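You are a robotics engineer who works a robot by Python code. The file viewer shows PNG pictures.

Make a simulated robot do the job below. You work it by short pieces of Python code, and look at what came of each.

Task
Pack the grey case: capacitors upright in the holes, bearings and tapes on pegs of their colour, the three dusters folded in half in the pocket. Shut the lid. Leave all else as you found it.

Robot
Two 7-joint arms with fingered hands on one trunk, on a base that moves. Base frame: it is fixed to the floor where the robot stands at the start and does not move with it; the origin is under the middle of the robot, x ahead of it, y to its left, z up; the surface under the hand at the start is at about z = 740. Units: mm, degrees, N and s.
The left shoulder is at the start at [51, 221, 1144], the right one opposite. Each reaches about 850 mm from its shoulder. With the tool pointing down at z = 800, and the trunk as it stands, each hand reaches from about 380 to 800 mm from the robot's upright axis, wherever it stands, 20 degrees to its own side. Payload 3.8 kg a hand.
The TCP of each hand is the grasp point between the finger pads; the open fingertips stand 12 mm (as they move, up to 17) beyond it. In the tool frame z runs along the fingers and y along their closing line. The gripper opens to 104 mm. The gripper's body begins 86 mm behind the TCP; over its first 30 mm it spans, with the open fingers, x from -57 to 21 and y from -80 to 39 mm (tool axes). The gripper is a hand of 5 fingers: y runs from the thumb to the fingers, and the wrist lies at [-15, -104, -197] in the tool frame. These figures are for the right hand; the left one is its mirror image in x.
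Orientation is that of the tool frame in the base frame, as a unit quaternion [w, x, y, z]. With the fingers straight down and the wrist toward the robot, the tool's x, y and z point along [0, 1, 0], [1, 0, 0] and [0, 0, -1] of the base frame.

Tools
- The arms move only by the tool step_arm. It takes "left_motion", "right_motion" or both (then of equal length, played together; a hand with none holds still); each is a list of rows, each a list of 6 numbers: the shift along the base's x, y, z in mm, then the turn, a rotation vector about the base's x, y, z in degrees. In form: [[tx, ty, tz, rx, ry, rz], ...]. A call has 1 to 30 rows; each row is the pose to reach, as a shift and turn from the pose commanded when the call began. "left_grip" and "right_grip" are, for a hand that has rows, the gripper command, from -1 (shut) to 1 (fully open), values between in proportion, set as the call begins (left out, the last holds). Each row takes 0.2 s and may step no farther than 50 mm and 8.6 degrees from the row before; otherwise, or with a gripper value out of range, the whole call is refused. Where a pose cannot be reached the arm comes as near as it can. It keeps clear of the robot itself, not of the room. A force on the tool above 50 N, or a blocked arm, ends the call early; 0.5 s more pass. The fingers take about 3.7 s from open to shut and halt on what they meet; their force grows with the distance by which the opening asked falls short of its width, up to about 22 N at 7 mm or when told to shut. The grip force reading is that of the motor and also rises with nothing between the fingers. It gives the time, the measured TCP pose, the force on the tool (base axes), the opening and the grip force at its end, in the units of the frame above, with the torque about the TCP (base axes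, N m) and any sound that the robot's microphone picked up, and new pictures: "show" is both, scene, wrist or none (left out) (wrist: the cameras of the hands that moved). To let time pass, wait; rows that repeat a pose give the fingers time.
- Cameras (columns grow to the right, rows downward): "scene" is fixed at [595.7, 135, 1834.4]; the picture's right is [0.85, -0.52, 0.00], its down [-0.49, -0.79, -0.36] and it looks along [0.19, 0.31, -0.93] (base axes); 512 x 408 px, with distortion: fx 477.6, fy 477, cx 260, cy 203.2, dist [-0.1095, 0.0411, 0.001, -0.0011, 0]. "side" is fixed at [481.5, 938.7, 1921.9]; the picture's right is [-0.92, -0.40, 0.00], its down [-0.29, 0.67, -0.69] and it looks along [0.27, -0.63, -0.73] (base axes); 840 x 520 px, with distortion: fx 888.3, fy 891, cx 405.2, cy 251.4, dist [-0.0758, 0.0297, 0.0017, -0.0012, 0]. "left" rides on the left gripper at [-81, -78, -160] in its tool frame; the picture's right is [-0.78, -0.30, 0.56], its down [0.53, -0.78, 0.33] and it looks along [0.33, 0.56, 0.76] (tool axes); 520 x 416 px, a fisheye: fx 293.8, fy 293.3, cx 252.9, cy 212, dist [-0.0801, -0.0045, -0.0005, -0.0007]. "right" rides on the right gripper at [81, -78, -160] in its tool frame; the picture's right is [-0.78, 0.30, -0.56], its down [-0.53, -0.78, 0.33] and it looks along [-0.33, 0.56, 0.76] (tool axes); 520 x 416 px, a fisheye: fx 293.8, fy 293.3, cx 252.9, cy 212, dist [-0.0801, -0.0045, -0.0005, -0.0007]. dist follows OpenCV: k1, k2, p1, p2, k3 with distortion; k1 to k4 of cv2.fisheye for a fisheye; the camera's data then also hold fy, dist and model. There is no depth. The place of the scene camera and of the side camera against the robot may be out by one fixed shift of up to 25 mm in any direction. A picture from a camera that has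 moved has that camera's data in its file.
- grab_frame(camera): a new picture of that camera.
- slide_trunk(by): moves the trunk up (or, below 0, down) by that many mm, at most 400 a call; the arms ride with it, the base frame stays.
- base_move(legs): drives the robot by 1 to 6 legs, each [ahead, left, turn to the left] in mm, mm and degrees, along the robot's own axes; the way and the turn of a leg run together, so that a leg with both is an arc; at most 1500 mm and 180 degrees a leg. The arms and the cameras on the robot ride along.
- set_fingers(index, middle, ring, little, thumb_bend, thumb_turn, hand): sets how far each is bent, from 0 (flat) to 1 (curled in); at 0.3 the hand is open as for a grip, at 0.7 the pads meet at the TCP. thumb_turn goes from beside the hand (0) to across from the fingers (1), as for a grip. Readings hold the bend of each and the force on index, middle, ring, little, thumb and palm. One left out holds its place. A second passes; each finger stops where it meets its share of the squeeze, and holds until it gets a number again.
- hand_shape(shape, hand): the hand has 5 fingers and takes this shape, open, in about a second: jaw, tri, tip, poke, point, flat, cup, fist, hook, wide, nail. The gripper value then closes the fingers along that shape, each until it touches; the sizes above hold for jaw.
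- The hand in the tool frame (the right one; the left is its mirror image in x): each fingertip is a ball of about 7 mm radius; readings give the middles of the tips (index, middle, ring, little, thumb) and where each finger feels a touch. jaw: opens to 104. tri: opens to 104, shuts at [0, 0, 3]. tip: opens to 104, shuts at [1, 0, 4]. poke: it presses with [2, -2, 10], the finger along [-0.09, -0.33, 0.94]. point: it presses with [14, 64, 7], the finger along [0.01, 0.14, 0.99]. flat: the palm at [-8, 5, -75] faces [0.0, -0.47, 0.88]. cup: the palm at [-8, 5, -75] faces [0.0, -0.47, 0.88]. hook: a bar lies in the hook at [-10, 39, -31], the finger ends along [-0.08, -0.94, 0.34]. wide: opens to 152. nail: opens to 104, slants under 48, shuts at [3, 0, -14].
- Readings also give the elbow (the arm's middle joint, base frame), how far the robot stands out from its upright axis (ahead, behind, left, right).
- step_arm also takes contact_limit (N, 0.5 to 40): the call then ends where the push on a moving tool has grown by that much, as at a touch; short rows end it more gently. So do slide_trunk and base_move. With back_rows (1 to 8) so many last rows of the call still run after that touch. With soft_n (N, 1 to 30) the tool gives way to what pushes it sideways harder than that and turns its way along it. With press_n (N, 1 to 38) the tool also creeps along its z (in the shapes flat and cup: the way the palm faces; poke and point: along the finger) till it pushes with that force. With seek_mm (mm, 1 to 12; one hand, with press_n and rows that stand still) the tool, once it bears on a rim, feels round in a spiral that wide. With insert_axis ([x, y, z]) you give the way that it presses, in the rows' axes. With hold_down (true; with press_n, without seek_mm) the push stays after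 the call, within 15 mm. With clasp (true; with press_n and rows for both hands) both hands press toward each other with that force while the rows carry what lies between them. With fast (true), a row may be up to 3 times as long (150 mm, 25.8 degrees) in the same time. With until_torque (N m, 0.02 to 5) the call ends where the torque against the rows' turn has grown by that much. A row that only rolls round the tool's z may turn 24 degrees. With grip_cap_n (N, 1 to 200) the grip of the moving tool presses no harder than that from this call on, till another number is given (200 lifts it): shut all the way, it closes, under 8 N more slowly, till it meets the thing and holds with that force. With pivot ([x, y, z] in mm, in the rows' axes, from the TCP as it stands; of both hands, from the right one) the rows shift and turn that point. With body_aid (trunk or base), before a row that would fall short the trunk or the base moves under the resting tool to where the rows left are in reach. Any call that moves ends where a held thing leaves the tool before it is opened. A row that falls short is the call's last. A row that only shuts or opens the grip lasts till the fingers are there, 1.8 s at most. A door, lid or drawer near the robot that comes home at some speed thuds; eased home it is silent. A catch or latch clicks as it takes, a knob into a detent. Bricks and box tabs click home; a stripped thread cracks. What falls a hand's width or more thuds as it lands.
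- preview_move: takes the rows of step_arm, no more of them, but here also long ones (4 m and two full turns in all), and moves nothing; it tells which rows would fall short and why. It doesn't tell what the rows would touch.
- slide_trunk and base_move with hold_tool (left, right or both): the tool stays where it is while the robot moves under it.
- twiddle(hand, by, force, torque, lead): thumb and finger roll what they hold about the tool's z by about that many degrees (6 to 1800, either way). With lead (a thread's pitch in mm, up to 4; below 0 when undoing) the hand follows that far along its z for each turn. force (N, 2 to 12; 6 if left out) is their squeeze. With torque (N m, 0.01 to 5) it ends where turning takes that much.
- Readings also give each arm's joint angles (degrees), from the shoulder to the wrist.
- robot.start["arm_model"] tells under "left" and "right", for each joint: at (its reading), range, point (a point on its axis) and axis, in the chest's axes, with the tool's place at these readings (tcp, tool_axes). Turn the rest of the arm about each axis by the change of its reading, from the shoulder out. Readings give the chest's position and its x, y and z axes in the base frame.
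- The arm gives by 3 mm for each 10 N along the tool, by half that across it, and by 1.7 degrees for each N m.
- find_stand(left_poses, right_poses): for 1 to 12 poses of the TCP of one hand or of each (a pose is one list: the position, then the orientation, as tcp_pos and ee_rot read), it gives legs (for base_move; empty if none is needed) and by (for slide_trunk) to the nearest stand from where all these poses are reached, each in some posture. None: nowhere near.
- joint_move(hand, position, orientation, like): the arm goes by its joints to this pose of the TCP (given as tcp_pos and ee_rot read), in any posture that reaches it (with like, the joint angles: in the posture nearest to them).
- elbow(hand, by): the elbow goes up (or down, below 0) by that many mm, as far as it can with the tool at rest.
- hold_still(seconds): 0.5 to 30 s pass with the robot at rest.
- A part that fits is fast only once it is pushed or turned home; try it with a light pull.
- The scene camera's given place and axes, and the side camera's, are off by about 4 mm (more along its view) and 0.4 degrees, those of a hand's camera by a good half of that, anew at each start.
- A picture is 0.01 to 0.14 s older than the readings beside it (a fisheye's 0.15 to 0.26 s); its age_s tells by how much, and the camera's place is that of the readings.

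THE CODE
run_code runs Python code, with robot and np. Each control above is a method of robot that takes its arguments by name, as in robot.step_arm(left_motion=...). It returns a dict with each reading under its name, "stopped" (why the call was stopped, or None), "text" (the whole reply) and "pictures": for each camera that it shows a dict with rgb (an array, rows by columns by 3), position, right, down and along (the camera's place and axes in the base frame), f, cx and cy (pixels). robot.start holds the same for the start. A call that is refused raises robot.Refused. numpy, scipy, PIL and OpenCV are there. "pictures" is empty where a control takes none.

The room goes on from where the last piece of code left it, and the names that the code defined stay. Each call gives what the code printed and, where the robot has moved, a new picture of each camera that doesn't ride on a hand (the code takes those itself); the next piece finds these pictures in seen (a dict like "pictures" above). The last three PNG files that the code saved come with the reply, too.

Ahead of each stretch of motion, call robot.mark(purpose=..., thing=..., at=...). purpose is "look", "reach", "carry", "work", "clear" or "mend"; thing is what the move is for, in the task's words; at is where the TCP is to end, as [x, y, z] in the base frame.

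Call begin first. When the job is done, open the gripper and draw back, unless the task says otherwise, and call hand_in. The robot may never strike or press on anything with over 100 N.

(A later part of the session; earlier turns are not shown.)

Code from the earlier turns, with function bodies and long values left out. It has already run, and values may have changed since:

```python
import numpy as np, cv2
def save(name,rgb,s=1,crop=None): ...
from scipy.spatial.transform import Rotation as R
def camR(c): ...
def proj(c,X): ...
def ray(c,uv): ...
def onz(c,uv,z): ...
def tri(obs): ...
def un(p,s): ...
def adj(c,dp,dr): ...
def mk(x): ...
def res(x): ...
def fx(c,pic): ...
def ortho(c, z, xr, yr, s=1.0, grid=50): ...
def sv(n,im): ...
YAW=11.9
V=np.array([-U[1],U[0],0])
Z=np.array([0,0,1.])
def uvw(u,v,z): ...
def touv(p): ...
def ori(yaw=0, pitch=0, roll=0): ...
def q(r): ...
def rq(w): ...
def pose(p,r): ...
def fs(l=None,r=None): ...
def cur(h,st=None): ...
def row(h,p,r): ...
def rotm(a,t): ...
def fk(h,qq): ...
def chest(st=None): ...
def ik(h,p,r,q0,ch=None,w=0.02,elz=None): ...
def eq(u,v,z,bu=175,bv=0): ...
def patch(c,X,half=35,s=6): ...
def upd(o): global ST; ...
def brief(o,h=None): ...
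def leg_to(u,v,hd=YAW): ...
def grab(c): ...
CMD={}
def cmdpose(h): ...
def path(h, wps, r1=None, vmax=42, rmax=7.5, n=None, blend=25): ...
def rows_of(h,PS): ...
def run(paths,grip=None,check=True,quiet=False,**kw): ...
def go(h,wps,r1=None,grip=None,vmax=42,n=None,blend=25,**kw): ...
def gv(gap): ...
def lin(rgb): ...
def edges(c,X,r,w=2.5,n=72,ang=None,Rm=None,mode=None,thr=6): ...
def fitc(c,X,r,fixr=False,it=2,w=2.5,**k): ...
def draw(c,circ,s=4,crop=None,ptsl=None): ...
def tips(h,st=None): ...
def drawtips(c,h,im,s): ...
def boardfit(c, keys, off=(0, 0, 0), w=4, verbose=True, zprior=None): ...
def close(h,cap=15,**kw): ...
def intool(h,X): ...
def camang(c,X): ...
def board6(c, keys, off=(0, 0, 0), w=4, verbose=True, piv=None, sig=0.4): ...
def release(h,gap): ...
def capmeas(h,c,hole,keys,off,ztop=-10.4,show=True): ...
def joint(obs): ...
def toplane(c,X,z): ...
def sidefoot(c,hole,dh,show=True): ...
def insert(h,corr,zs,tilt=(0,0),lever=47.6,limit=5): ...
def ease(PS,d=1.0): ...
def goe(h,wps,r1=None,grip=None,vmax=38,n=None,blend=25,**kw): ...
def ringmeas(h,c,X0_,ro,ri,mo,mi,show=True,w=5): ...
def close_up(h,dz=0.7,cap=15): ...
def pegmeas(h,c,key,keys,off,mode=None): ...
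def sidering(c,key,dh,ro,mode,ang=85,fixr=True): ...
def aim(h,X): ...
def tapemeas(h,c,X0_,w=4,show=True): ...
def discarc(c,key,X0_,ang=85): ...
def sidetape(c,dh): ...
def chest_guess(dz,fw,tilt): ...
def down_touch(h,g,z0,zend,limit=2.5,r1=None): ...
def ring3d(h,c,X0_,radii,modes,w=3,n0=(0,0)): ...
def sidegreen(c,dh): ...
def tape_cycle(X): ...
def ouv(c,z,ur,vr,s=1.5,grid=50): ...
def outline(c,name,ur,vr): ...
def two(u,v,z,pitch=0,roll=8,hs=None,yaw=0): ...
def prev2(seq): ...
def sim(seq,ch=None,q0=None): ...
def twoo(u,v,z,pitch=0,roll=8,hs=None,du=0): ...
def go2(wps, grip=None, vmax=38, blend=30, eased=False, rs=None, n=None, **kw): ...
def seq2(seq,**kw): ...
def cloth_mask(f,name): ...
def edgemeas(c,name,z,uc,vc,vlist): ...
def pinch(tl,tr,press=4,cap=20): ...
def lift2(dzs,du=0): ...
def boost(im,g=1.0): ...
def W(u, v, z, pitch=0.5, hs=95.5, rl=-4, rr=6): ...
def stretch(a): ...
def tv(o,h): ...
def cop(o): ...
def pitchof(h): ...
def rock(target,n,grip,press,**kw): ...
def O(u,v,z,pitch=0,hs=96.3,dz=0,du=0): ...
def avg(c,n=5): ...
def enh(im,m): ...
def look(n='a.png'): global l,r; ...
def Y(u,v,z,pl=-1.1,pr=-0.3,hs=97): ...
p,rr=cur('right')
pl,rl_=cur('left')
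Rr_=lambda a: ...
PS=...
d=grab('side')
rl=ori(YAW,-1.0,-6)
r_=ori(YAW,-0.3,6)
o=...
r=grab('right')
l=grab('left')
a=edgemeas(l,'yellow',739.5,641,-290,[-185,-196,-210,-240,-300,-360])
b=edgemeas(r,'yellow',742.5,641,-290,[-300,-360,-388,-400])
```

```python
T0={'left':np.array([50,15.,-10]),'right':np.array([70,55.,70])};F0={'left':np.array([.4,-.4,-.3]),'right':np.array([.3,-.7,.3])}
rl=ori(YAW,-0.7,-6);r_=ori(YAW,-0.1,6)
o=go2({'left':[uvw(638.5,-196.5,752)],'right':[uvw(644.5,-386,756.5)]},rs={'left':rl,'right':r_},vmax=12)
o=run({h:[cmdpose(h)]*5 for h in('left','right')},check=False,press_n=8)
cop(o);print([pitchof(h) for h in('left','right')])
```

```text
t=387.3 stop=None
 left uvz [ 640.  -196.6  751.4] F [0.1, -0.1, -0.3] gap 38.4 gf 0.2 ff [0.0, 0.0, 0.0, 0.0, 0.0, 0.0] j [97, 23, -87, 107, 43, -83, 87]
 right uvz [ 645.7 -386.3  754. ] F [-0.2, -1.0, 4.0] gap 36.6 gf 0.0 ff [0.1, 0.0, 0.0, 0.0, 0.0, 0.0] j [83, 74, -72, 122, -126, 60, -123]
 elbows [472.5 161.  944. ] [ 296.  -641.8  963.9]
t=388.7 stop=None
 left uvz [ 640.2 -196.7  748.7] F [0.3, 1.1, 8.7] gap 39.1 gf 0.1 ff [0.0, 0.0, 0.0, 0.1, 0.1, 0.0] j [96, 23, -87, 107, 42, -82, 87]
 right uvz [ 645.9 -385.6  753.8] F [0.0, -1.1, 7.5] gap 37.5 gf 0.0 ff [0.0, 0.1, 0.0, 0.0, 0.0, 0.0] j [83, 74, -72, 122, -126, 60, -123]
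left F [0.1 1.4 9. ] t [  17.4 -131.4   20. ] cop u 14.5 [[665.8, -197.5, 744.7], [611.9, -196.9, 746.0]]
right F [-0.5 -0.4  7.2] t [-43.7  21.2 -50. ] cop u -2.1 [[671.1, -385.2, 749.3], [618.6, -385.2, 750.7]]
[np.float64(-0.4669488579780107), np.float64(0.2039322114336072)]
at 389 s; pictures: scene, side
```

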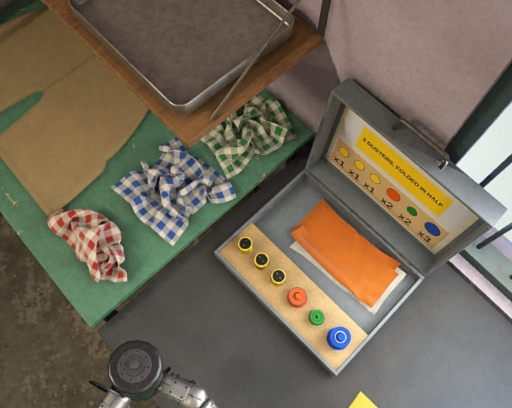

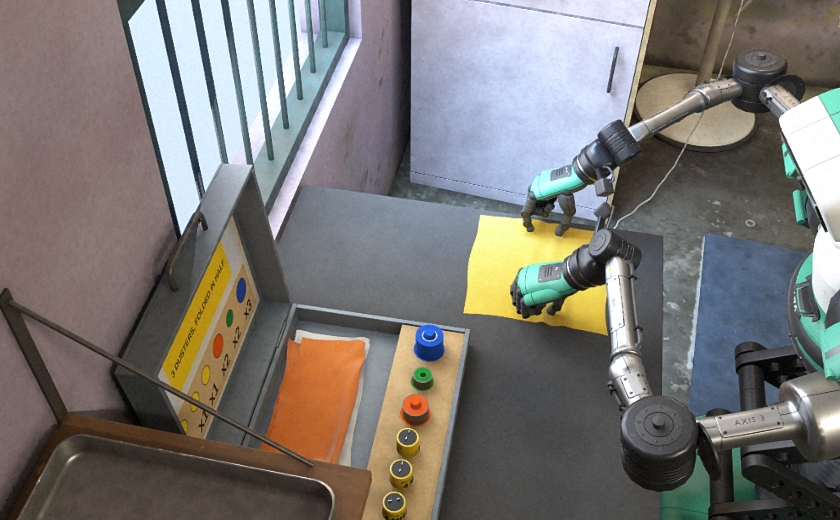

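```python
dp={'left':0.1,'right':-0.25}
PS={h:[(cmdpose(h)[0],R.from_rotvec(-V*np.radians(dp[h]))*cmdpose(h)[1])]*9 for h in dp}
o=run(PS,grip=-1,check=False,press_n=8,grip_cap_n=20);cop(o);print([pitchof(h) for h in('left','right')])
print(o['left_fingertips'],o['right_fingertips'])
r=grab('right');l=grab('left')
print('L');a=edgemeas(l,'yellow',739.5,641,-290,[-185,-196,-210,-240,-300,-360])
print('R');b=edgemeas(r,'yellow',742.5,641,-290,[-300,-360,-388,-400])
sv('a.png',np.hstack([a,b]));save('b.png',np.hstack([l['rgb'],r['rgb']]),1.4)
save('c.png',np.hstack([l['rgb'][200:320,200:340],r['rgb'][200:320,180:320]]),5)
```

```text
t=391.0 stop=None
 left uvz [ 641.5 -196.8  749.1] F [1.4, 1.4, 7.5] gap 13.1 gf 0.1 ff [0.0, 0.1, 0.0, 0.0, 0.1, 0.1] j [96, 23, -87, 107, 42, -82, 88]
 right uvz [ 645.8 -385.9  753.5] F [-1.2, -2.0, 5.9] gap 12.9 gf 19.7 ff [0.0, 0.1, 0.1, 0.1, 0.1, 0.0] j [83, 74, -72, 122, -125, 60, -124]
left F [1.3 1.5 7.8] t [   0.9 -209.7   50. ] cop u 25.1 [[664.8, -197.2, 743.7], [636.3, -197.4, 745.5]]
right F [-1.9 -1.   5.6] t [ -5.1 -38.  -10. ] cop u 10.5 [[655.6, -384.4, 752.7], [642.9, -385.7, 752.8]]
[np.float64(-0.4033821266846882), np.float64(-0.19016281625551051)]
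[[0.1, 23.3, 5.3], [9.1, -3.6, -48.1], [24.9, -7.3, -55.7], [35.2, -7.3, -61.8], [-0.2, -5.2, 3.7]] [[1.4, 9.8, 0.9], [-9.0, -3.5, -54.1], [-25.1, -6.8, -61.8], [-35.7, -7.6, -67.9], [0.1, -2.9, 0.7]]
L
  v -185  u 536..756 mid 645.5 len 220
  v -196  u 533..756 mid 644.2 len 222
  v -210  u 535..756 mid 645.5 len 221
  v -240  u 537..759 mid 648.0 len 222
  v -300  u 538..762 mid 649.5 len 224
  v -360  u 552..752 mid 652.0 len 199
  u 611  v -408..-180
  u 626  v -382..-194
  u 641  v -380..-198
R
  v -300  u 540..768 mid 653.5 len 228
  v -360  u 546..757 mid 651.8 len 210
  v -388  u 548..753 mid 650.2 len 206
  v -400  u 548..752 mid 650.0 len 204
  u 611  v -408..-192
  u 626  v -408..-174
  u 641  v -382..-202
at 392 s; pictures: scene, side, a.png, b.png, c.png
```

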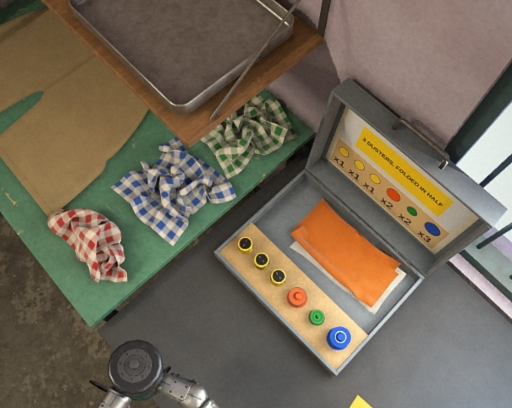

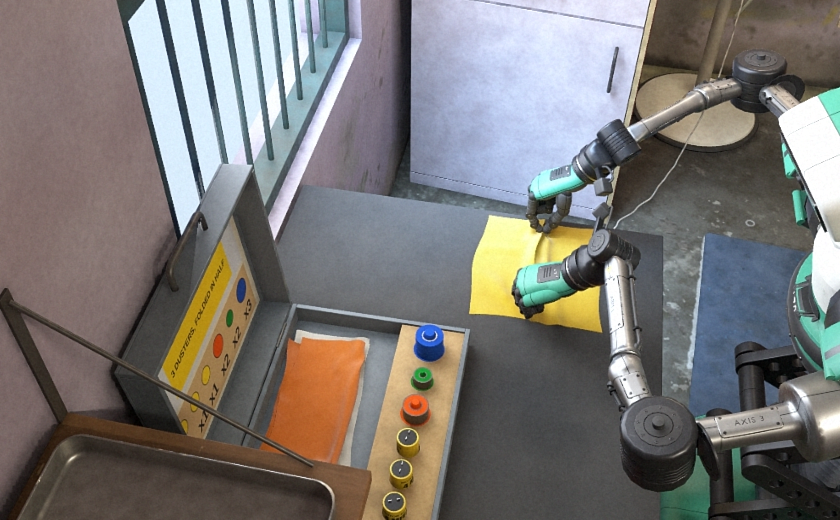

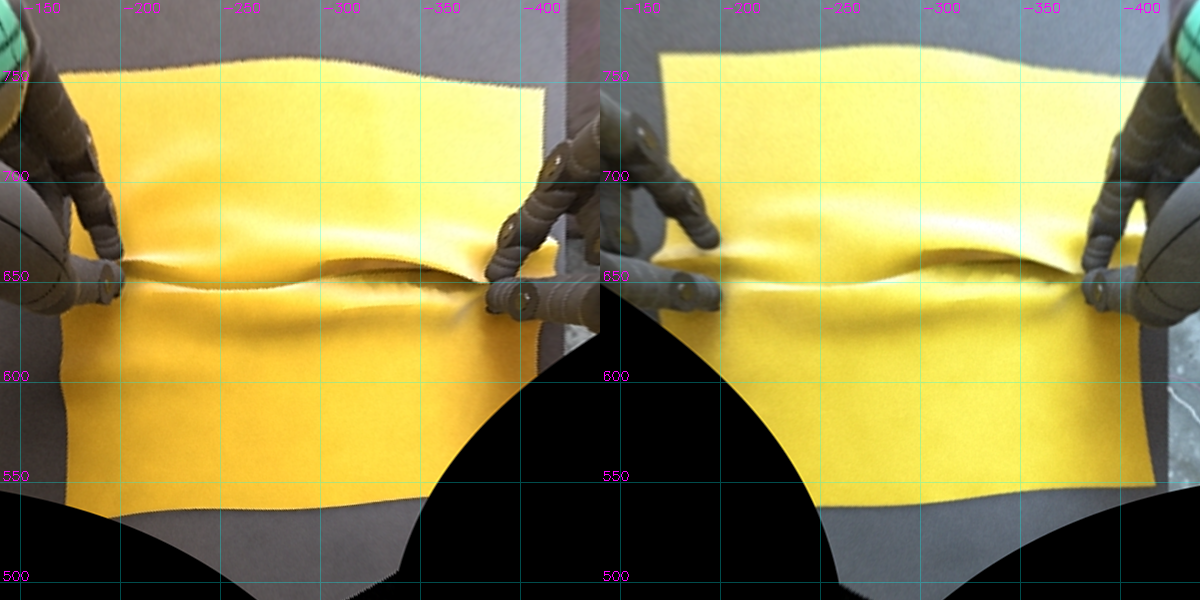

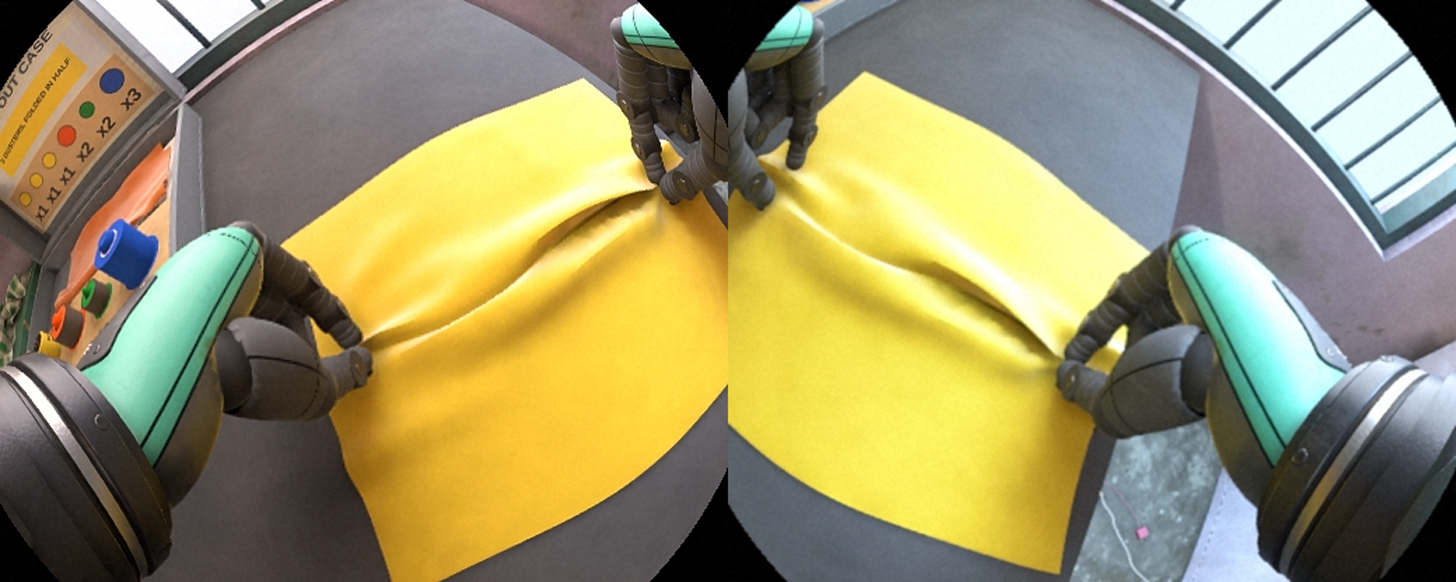

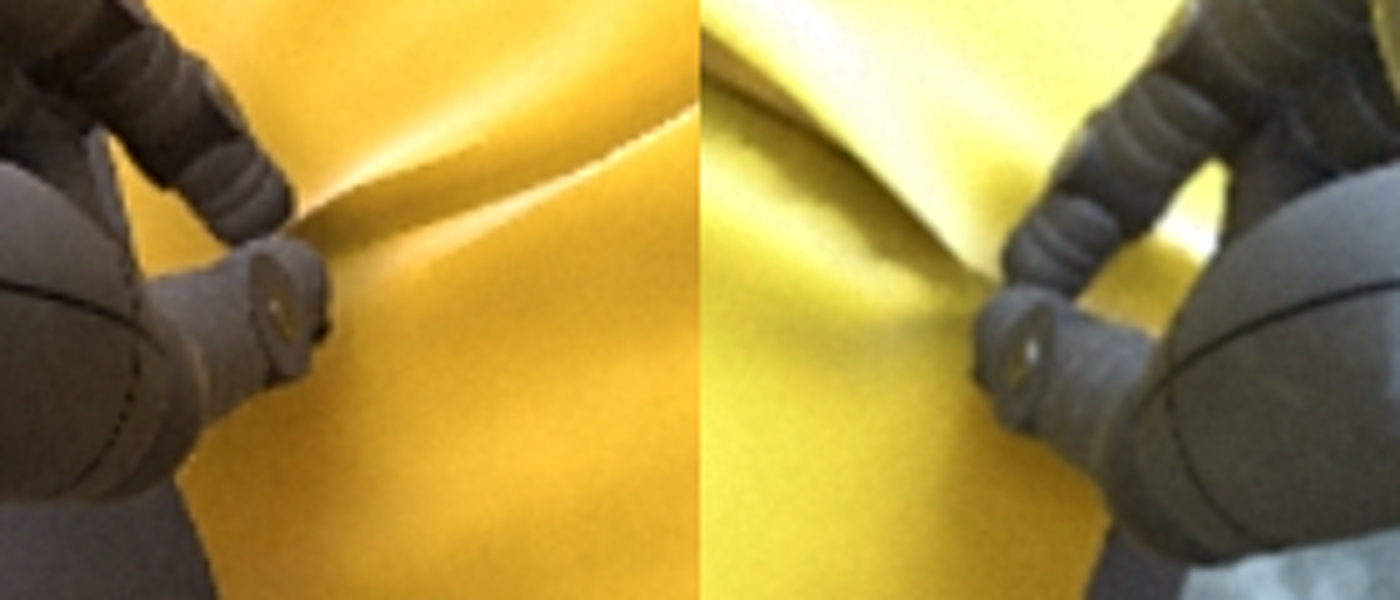

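```python
o=upd(robot.hold_still(seconds=0.5));brief(o);cop(o);print(o['left_fingertips'],o['right_fingertips'],o['left_bend'])
r=grab('right');l=grab('left')
print('L');a=edgemeas(l,'yellow',739.5,641,-290,[-185,-196,-210,-240,-300,-360])
b=ouv(r,742.5,(491,791),(-440,-140),2)[0]
sv('a.png',np.hstack([a,b]))
save('c.png',np.hstack([l['rgb'][200:320,200:340],r['rgb'][200:320,180:320]]),5)
save('b.png',np.hstack([r['rgb'][80:200,0:140],l['rgb'][80:200,380:520]]),5)
```

```text
t=396.0 stop=None
 left uvz [ 641.7 -195.9  748.1] F [2.4, 3.3, 6.2] gap 12.2 gf 20.4 ff [0.0, 0.0, 0.1, 0.1, 0.0, 0.0] j [96, 23, -87, 106, 42, -82, 88]
 right uvz [ 645.5 -386.2  753.5] F [-1.4, -3.0, 6.8] gap 11.0 gf 20.1 ff [0.1, 0.0, 0.0, 0.1, 0.1, 0.1] j [83, 74, -72, 122, -125, 60, -124]
left F [2.6 3.1 6.5] t [  13.3 -151.    80. ] cop u 18.8 [[660.3, -199.3, 744.4], [646.3, -198.5, 747.9]]
right F [-2.3 -1.9  6.5] t [-22.6 -24.1 -20. ] cop u 7.6 [[654.5, -385.4, 750.8], [642.6, -385.9, 753.0]]
[[-3.1, 18.6, 3.9], [7.4, -2.6, -58.5], [24.8, -4.2, -64.8], [36.6, -5.6, -69.8], [-2.6, 4.6, 0.4]] [[0.6, 9.0, 2.7], [-9.2, -1.5, -57.7], [-25.4, -4.7, -66.0], [-36.7, -5.6, -70.3], [0.3, -2.9, 0.5]] [0.61, 1.0, 1.0, 1.0, 0.7, 1.0]
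L
  v -185  u 535..752 mid 643.5 len 217
  v -196  u 533..753 mid 643.0 len 220
  v -210  u 535..754 mid 644.5 len 219
  v -240  u 537..757 mid 647.0 len 220
  v -300  u 538..761 mid 649.2 len 224
  v -360  u 554..751 mid 652.8 len 196
  u 611  v -390..-184
  u 626  v -382..-196
  u 641  v -378..-200
at 397 s; pictures: scene, side, a.png, c.png, b.png
```

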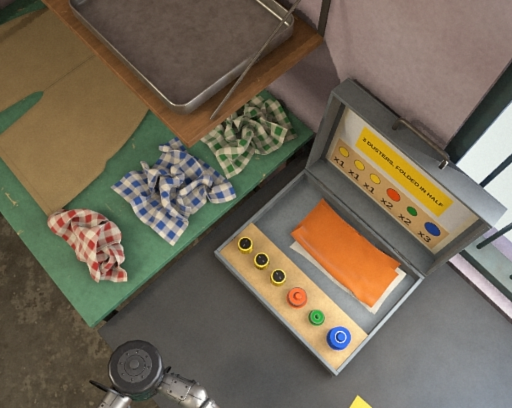

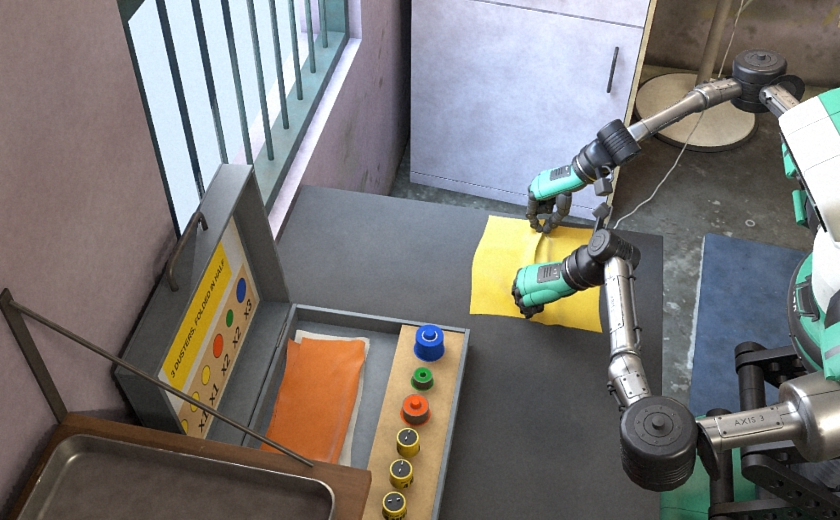

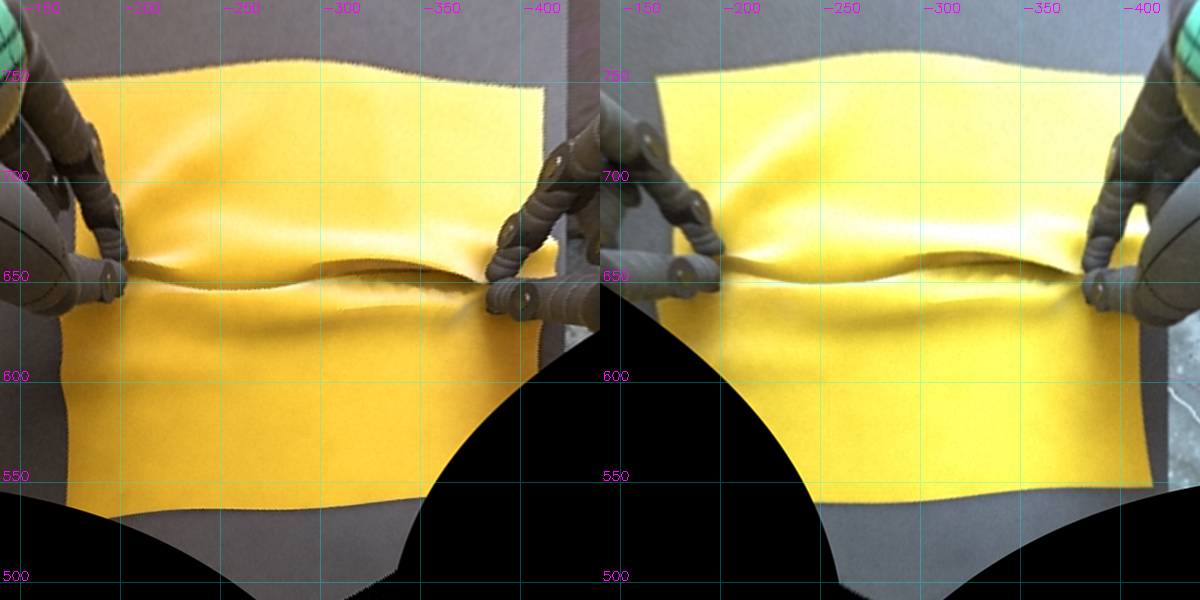

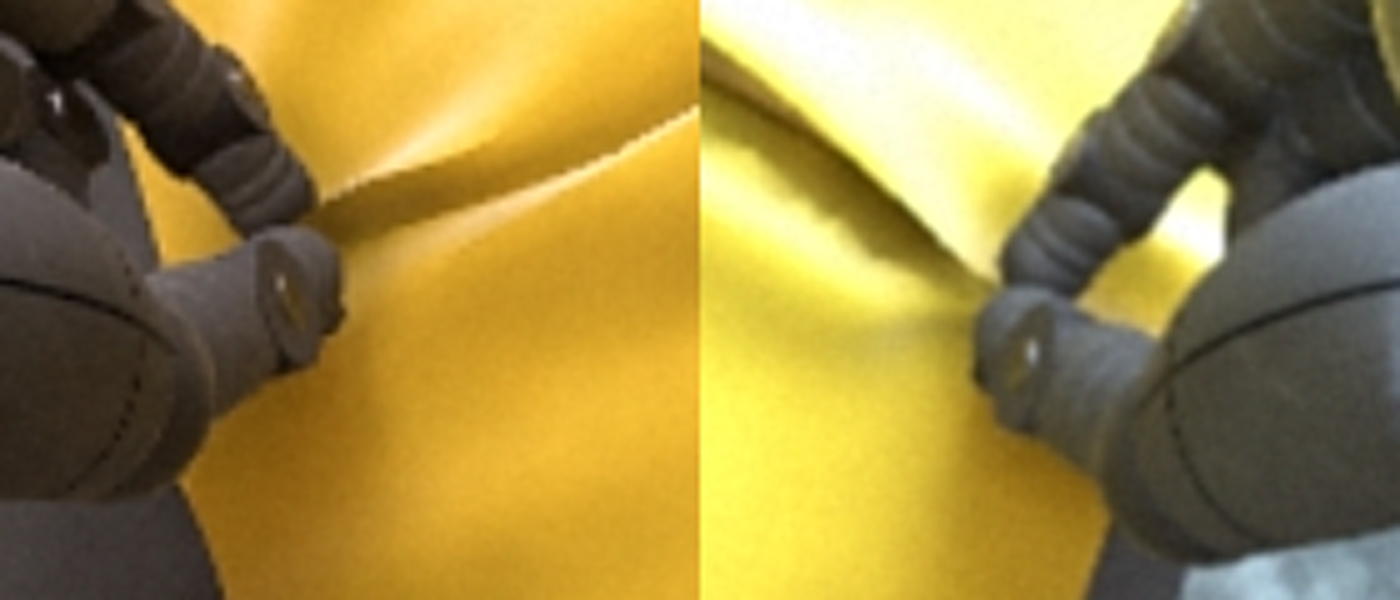

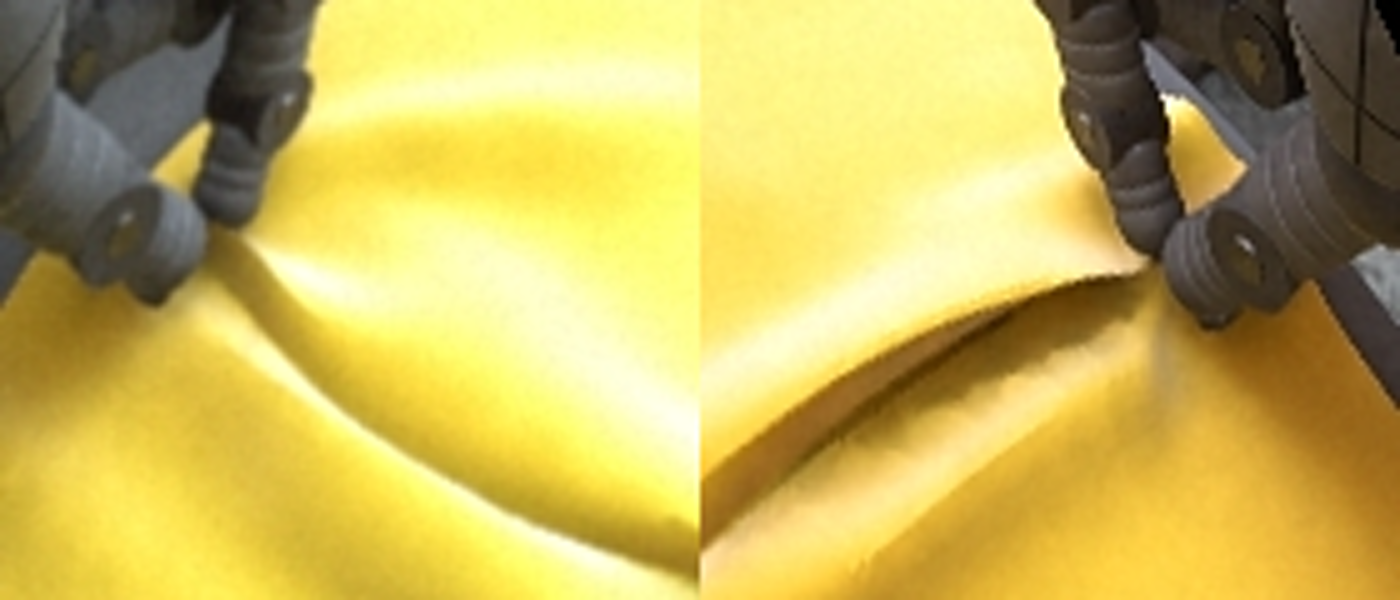

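```python
CMD.clear()
robot.mark(purpose='carry',thing='yellow duster',at=[float(x) for x in uvw(960,160,775)])
o=lift2([3,7,12,18,24,29,30],du=0)
r=grab('right');l=grab('left')
save('b.png',np.hstack([l['rgb'],r['rgb']]),1.4)
for h in('left','right'): print(o[h+'_fingertips'])
print('L');a=edgemeas(l,'yellow',739.5,641,-290,[-185,-196,-210,-240,-300,-360])
print('R');b=edgemeas(r,'yellow',742.5,641,-290,[-300,-360,-388,-400])
sv('a.png',np.hstack([a,b]));cop(o)
```

```text
t=399.5 stop=stopped in row 5 (right hand): the held thing left the tool; the commanded pose is now the measured one
 left uvz [ 640.4 -197.3  766.9] F [0.3, -0.3, -1.1] gap 10.6 gf 20.0 ff [0.0, 0.0, 0.0, 0.1, 0.0, 0.1] j [97, 23, -85, 107, 45, -84, 86]
 right uvz [ 645.8 -385.8  772.7] F [0.3, -0.4, -0.1] gap 2.8 gf 0.1 ff [0.1, 0.1, 0.0, 0.0, 0.1, 0.0] j [85, 74, -70, 123, -122, 63, -125]
[[-0.3, 18.0, 2.6], [7.4, -2.6, -58.5], [24.8, -4.2, -64.8], [36.6, -5.6, -69.8], [-1.3, 3.9, 0.1]]
[[0.9, 11.0, 3.7], [-8.1, -4.7, -49.2], [-25.1, -8.3, -59.6], [-35.8, -7.7, -64.3], [-1.4, -3.3, 2.4]]
L
  v -185  u 530..588 mid 559.0 len 57
  v -196  u 533..622 mid 577.5 len 89
  v -210  u 535..654 mid 594.5 len 119
  v -240  u 537..654 mid 595.2 len 116
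  v -300  u 538..650 mid 593.5 len 112
  v -360  u 544..648 mid 595.5 len 104
  u 611  v -408..-191
  u 626  v -386..-200
  u 641  v -389..-200
R
  v -300  u 541..762 mid 651.5 len 221
  v -360  u 547..756 mid 651.2 len 208
  v -388  u 548..754 mid 650.8 len 206
  v -400  u 548..743 mid 645.2 len 196
  u 611  v -410..-184
  u 626  v -410..-166
  u 641  v -414..-160
left F [-0.2  0.  -0.8] t [-15.  -42.8 -10. ] cop u -55.8 [[658.3, -197.8, 764.0], [644.3, -198.6, 766.9]]
right F [-0.1  0.2 -0.4] t [-24.7 -33.9 -30. ] cop u -87.2 [[656.8, -384.5, 769.0], [642.5, -386.9, 770.2]]
at 401 s; pictures: scene, side, b.png, a.png
```

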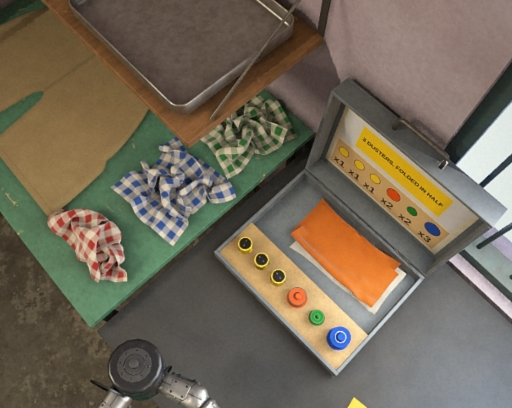

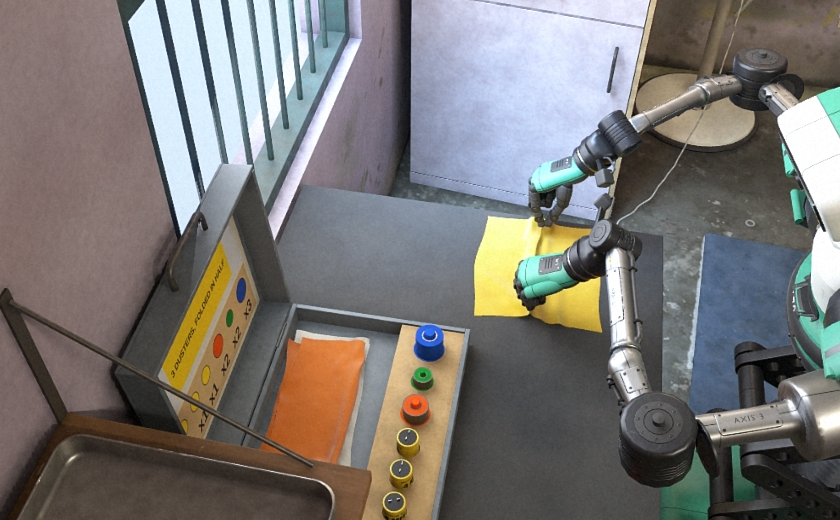

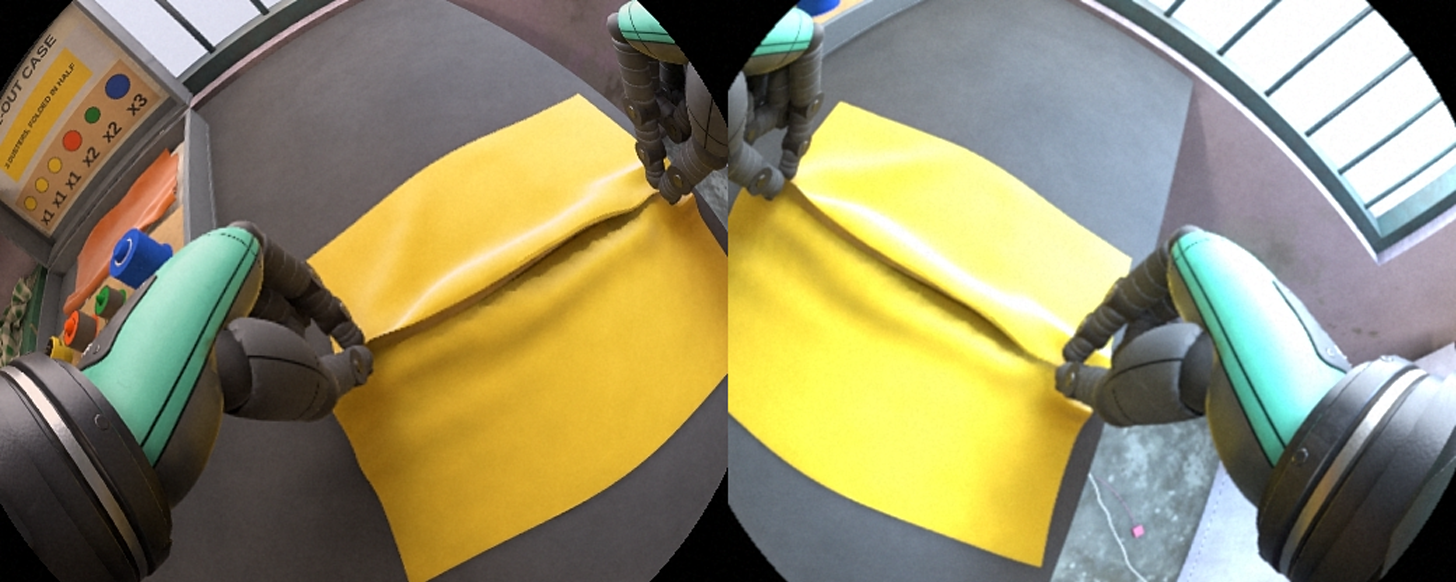

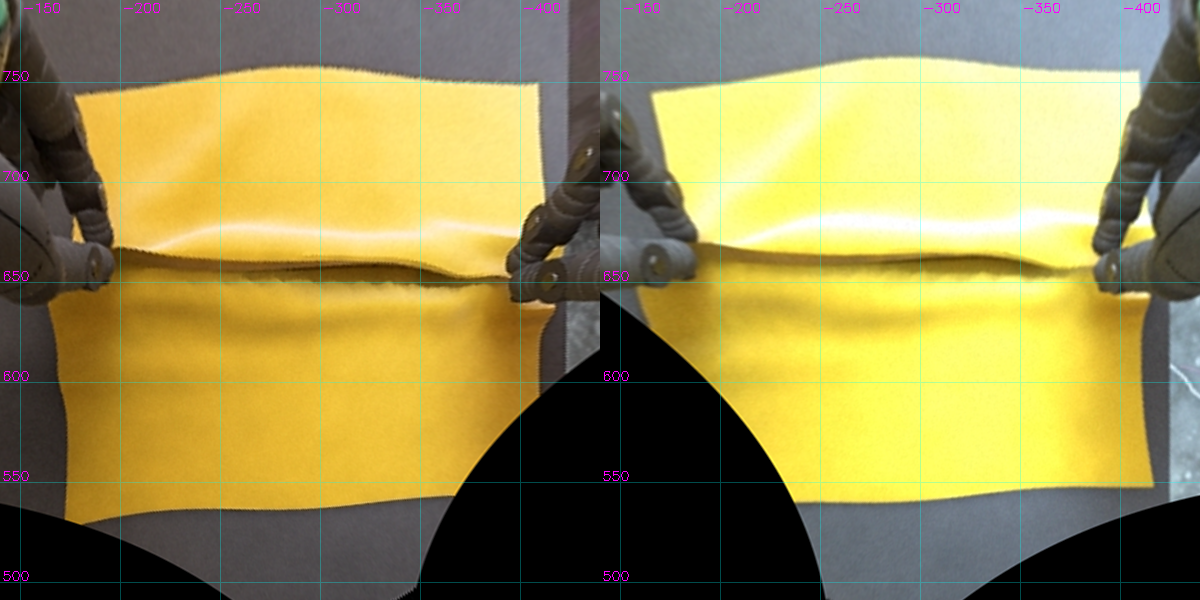

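```python
CMD.clear()
robot.mark(purpose='mend',thing='yellow duster',at=[float(x) for x in uvw(650,-386,754)])
pl,rl=cur('left');pr,r_=cur('right')
PS={'left':[(pl+uvw(0,-dz*0.1,dz),rl) for dz in(3,8,14,20,26,31,35,36,36.3)],'right':[(pr+uvw(2*t,-4*t,18*t),r_) for t in(0.3,0.6,0.85,1,1,1,1,1,1)]}
o=run(PS,grip={'left':None,'right':gv(42)})
r=grab('right');l=grab('left');d=grab('side')
save('b.png',np.hstack([l['rgb'],r['rgb']]),1.4)
a=ouv(l,739.5,(491,791),(-440,-140),2)[0];b=ouv(r,742.5,(491,791),(-440,-140),2)[0]
sv('a.png',np.hstack([a,b]));save('c.png',d['rgb'],5,(450,190,630,350))
```

```text
t=404.0 stop=None
 left uvz [ 639.9 -201.   803. ] F [1.2, -0.7, -0.7] gap 10.6 gf 19.5 ff [0.0, 0.0, 0.1, 0.0, 0.1, 0.0] j [100, 22, -82, 107, 48, -88, 85]
 right uvz [ 647.7 -390.3  790.8] F [0.3, -0.2, -0.1] gap 43.9 gf 0.1 ff [0.0, 0.0, 0.0, 0.0, 0.0, 0.0] j [86, 75, -68, 122, -119, 65, -127]
at 406 s; pictures: scene, side, b.png, a.png, c.png
```

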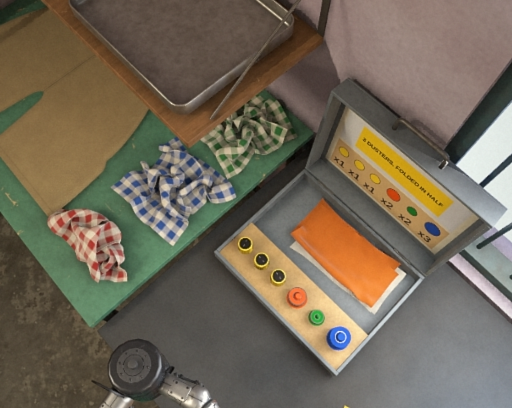

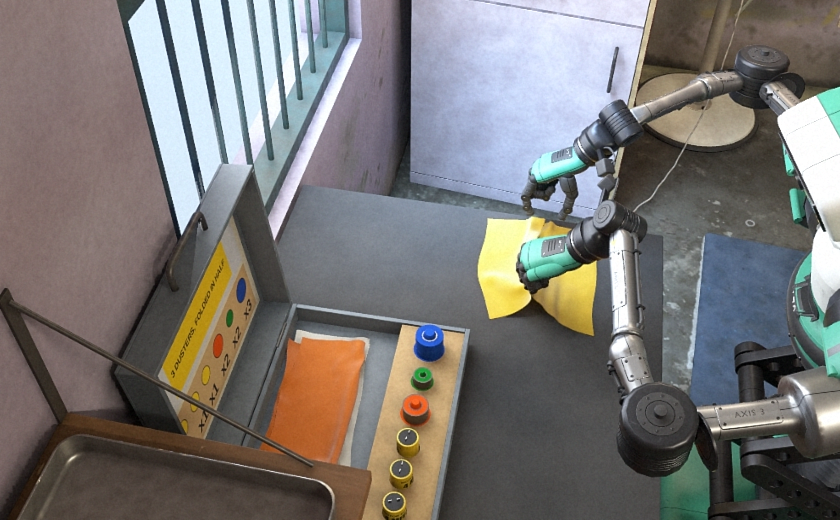

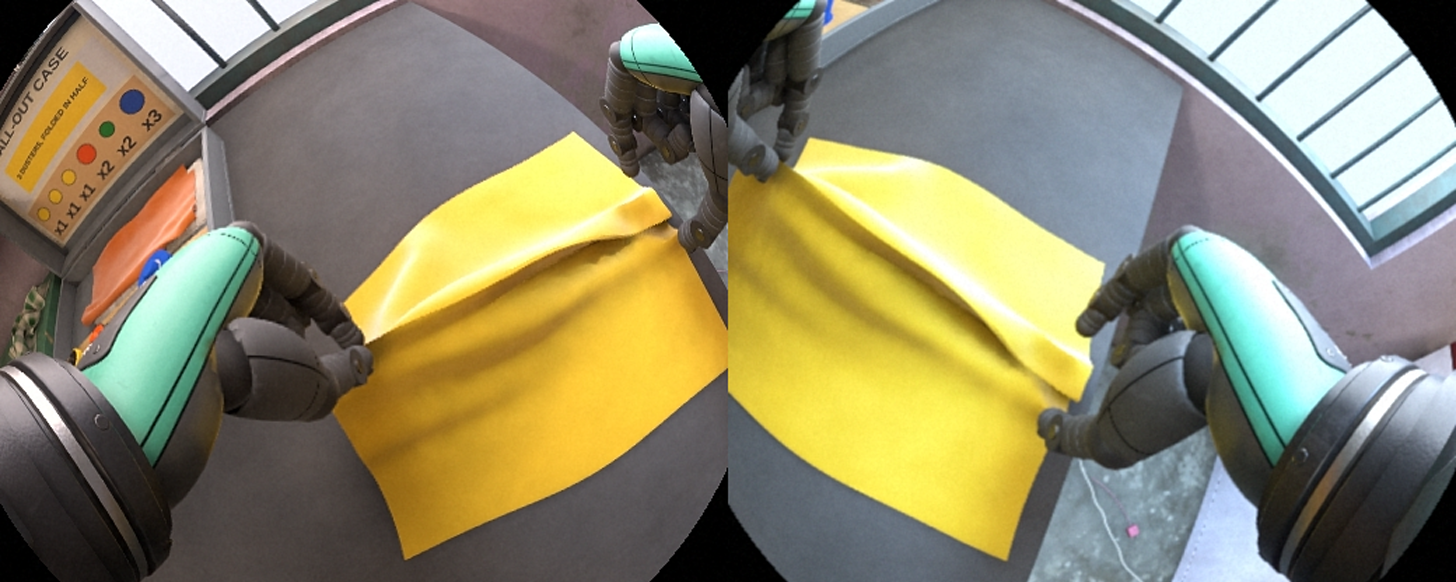

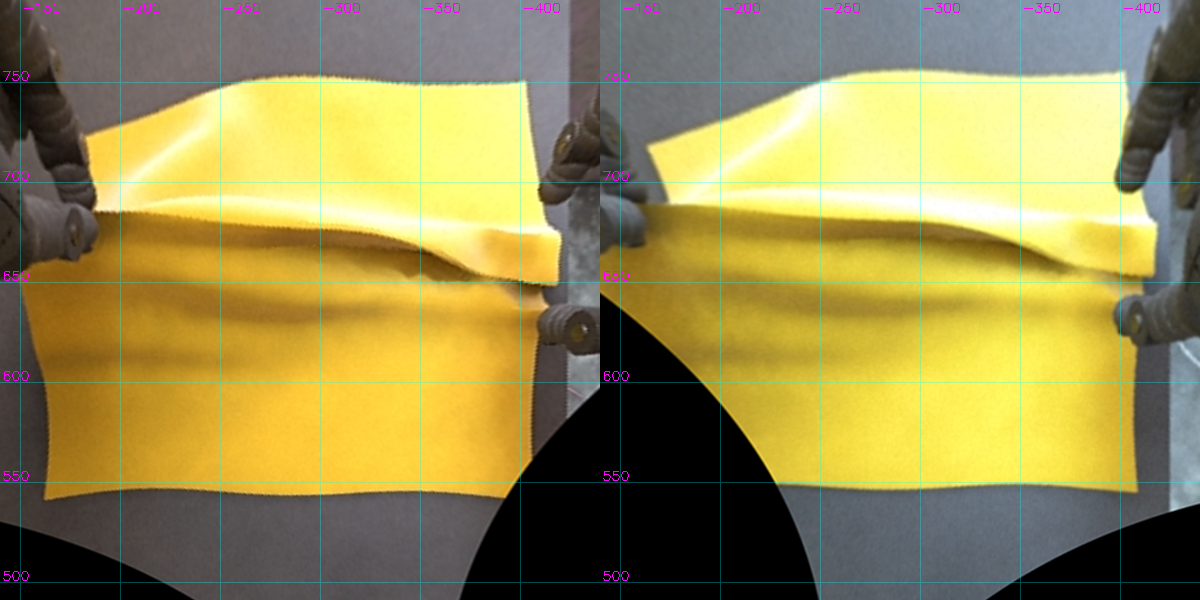

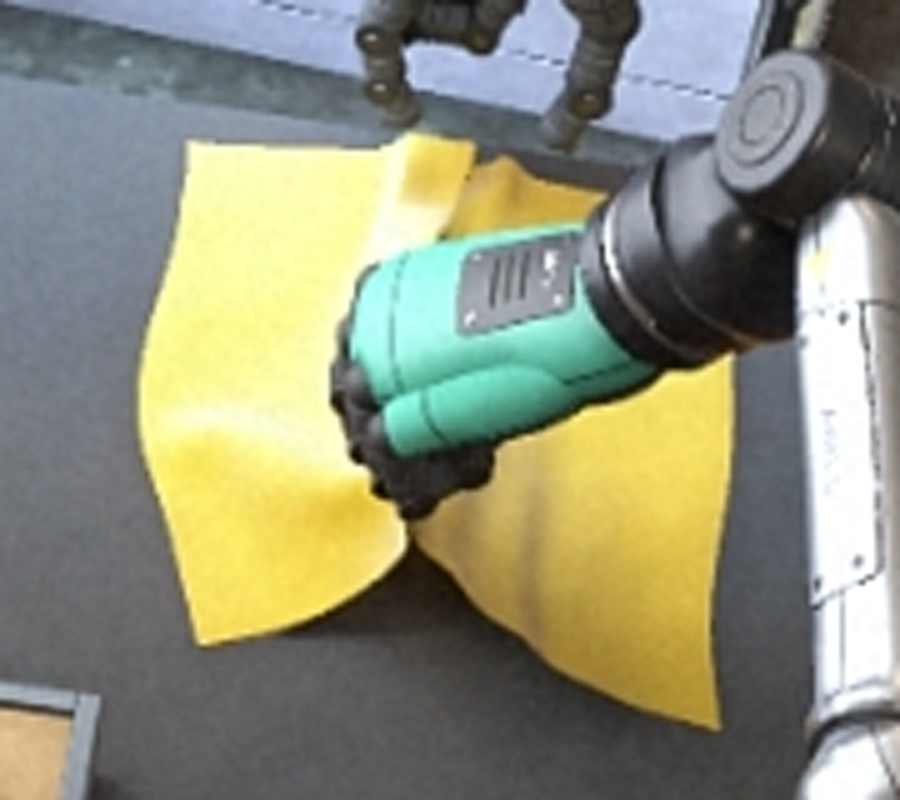

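```python
r_=ori(YAW,0.0,6)
PS={'right':[(uvw(u,v,z),r_) for u,v,z in((651,-388,786),(655,-385.5,780),(657,-384.5,774),(657,-384.5,768),(657,-384.5,762),(657,-384.5,757.5),(657,-384.5,756.3))]}
o=run(PS,grip=gv(30))
print(np.round([touv(t) for t in tips('right')],1)[[0,4]].tolist());cop(o)
r=grab('right');l=grab('left')
save('b.png',np.hstack([r['rgb'][190:320,160:320],l['rgb'][70:200,360:520]]),4.5)
```

```text
t=410.9 stop=None
 right uvz [ 656.7 -384.5  756.4] F [0.0, -0.9, 0.0] gap 29.2 gf 0.2 ff [0.0, 0.1, 0.1, 0.0, 0.1, 0.1] j [83, 72, -70, 120, -125, 61, -124]
[[678.8, -384.4, 752.6], [633.5, -384.0, 752.7]]
left F [-0.  -0.2 -0.3] t [22.6 -9.9  0. ] cop u -33.4 [[657.3, -201.2, 799.5], [643.1, -202.9, 803.3]]
right F [-0.5 -0.2 -0.3] t [ 13.9 -93.1 -20. ] cop u -328.2 [[678.8, -384.4, 752.6], [633.5, -384.0, 752.7]]
at 412 s; pictures: scene, side, b.png
```

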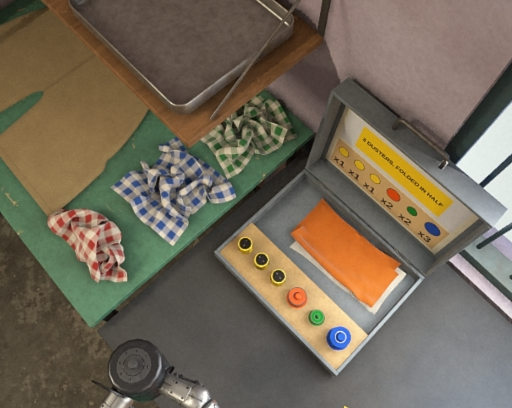

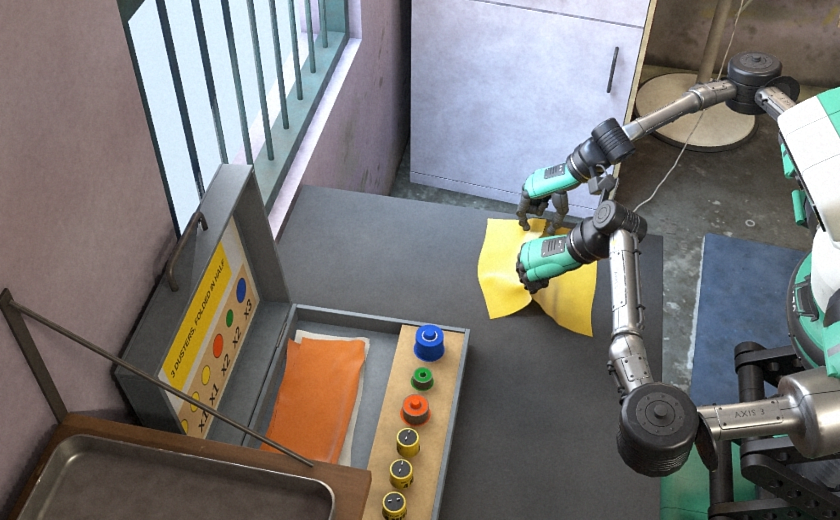

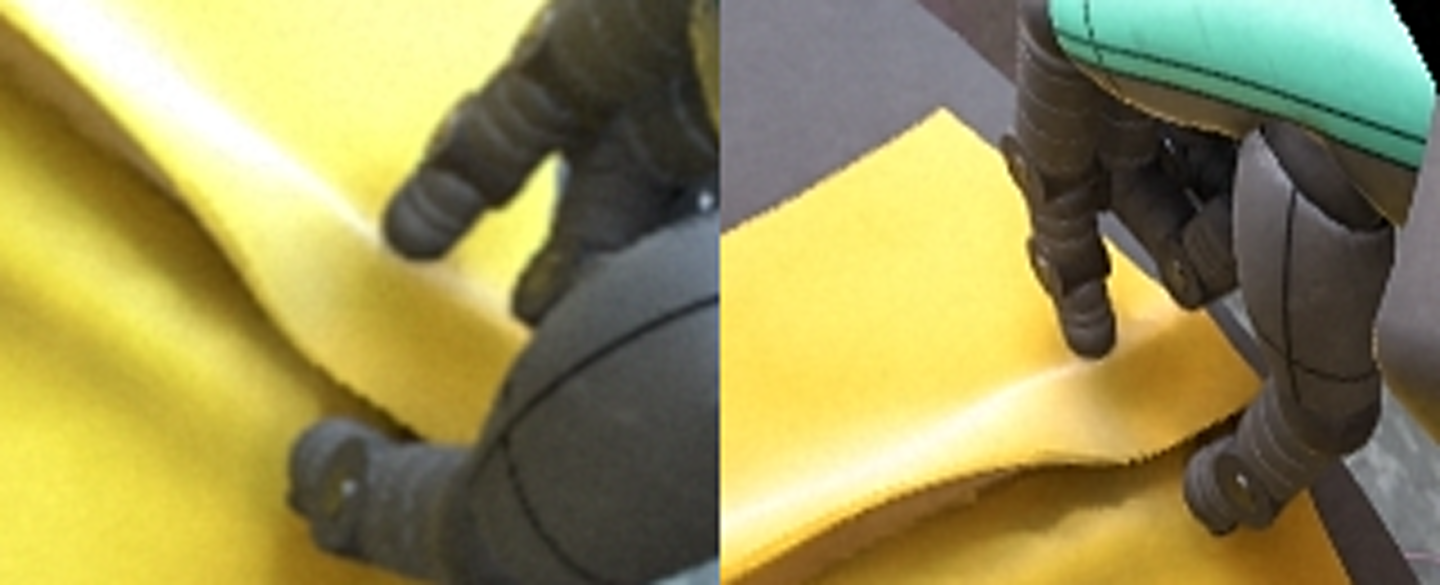

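```python
p,rr=cmdpose('right')
o=run({'right':[(p-Z*1.5,rr),(p-Z*2,rr),(p-Z*2,rr)]},check=False,press_n=3,quiet=True);cop(o)
o=run({'right':[cmdpose('right')]},grip=-1,check=False,press_n=3,grip_cap_n=20)
print(o['right_fingertips']);cop(o)
r=grab('right');l=grab('left')
save('b.png',np.hstack([r['rgb'][190:320,160:320],l['rgb'][70:200,360:520]]),4.5)
a=ouv(l,739.5,(491,791),(-440,-140),2)[0];b=ouv(r,742.5,(491,791),(-440,-140),2)[0]
sv('a.png',np.hstack([a,b]))
```

```text
left F [-0.2 -0.2 -0.4] t [  2.5 -56.7  10. ] cop u -147.6 [[657.0, -201.3, 799.9], [642.8, -203.0, 803.7]]
right F [ 0.1 -1.1  4.3] t [ 7.8 71.7 10. ] cop u -17.0 [[679.0, -384.6, 749.9], [633.7, -384.2, 750.0]]
t=418.4 stop=None
 right uvz [ 656.9 -384.1  753.1] F [-29.0, -10.5, 11.1] gap 0.0 gf 19.8 ff [0.1, 0.1, 0.0, 0.0, 0.1, 0.1] j [82, 72, -70, 120, -125, 61, -124]
[[2.7, -2.1, 1.9], [-9.5, -3.0, -52.2], [-24.6, -6.6, -60.3], [-36.7, -8.3, -66.2], [0.0, -13.7, 2.6]]
left F [-0.2 -0.1 -0.3] t [  6.6 -37.2   0. ] cop u -130.8 [[656.8, -201.1, 799.6], [642.6, -202.8, 803.4]]
right F [-30.8  -3.6  10.8] t [   2.1 -100.9  -80. ] cop u 40.8 [[654.8, -381.2, 751.5], [643.2, -383.8, 750.5]]
at 420 s; pictures: scene, side, b.png, a.png
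```

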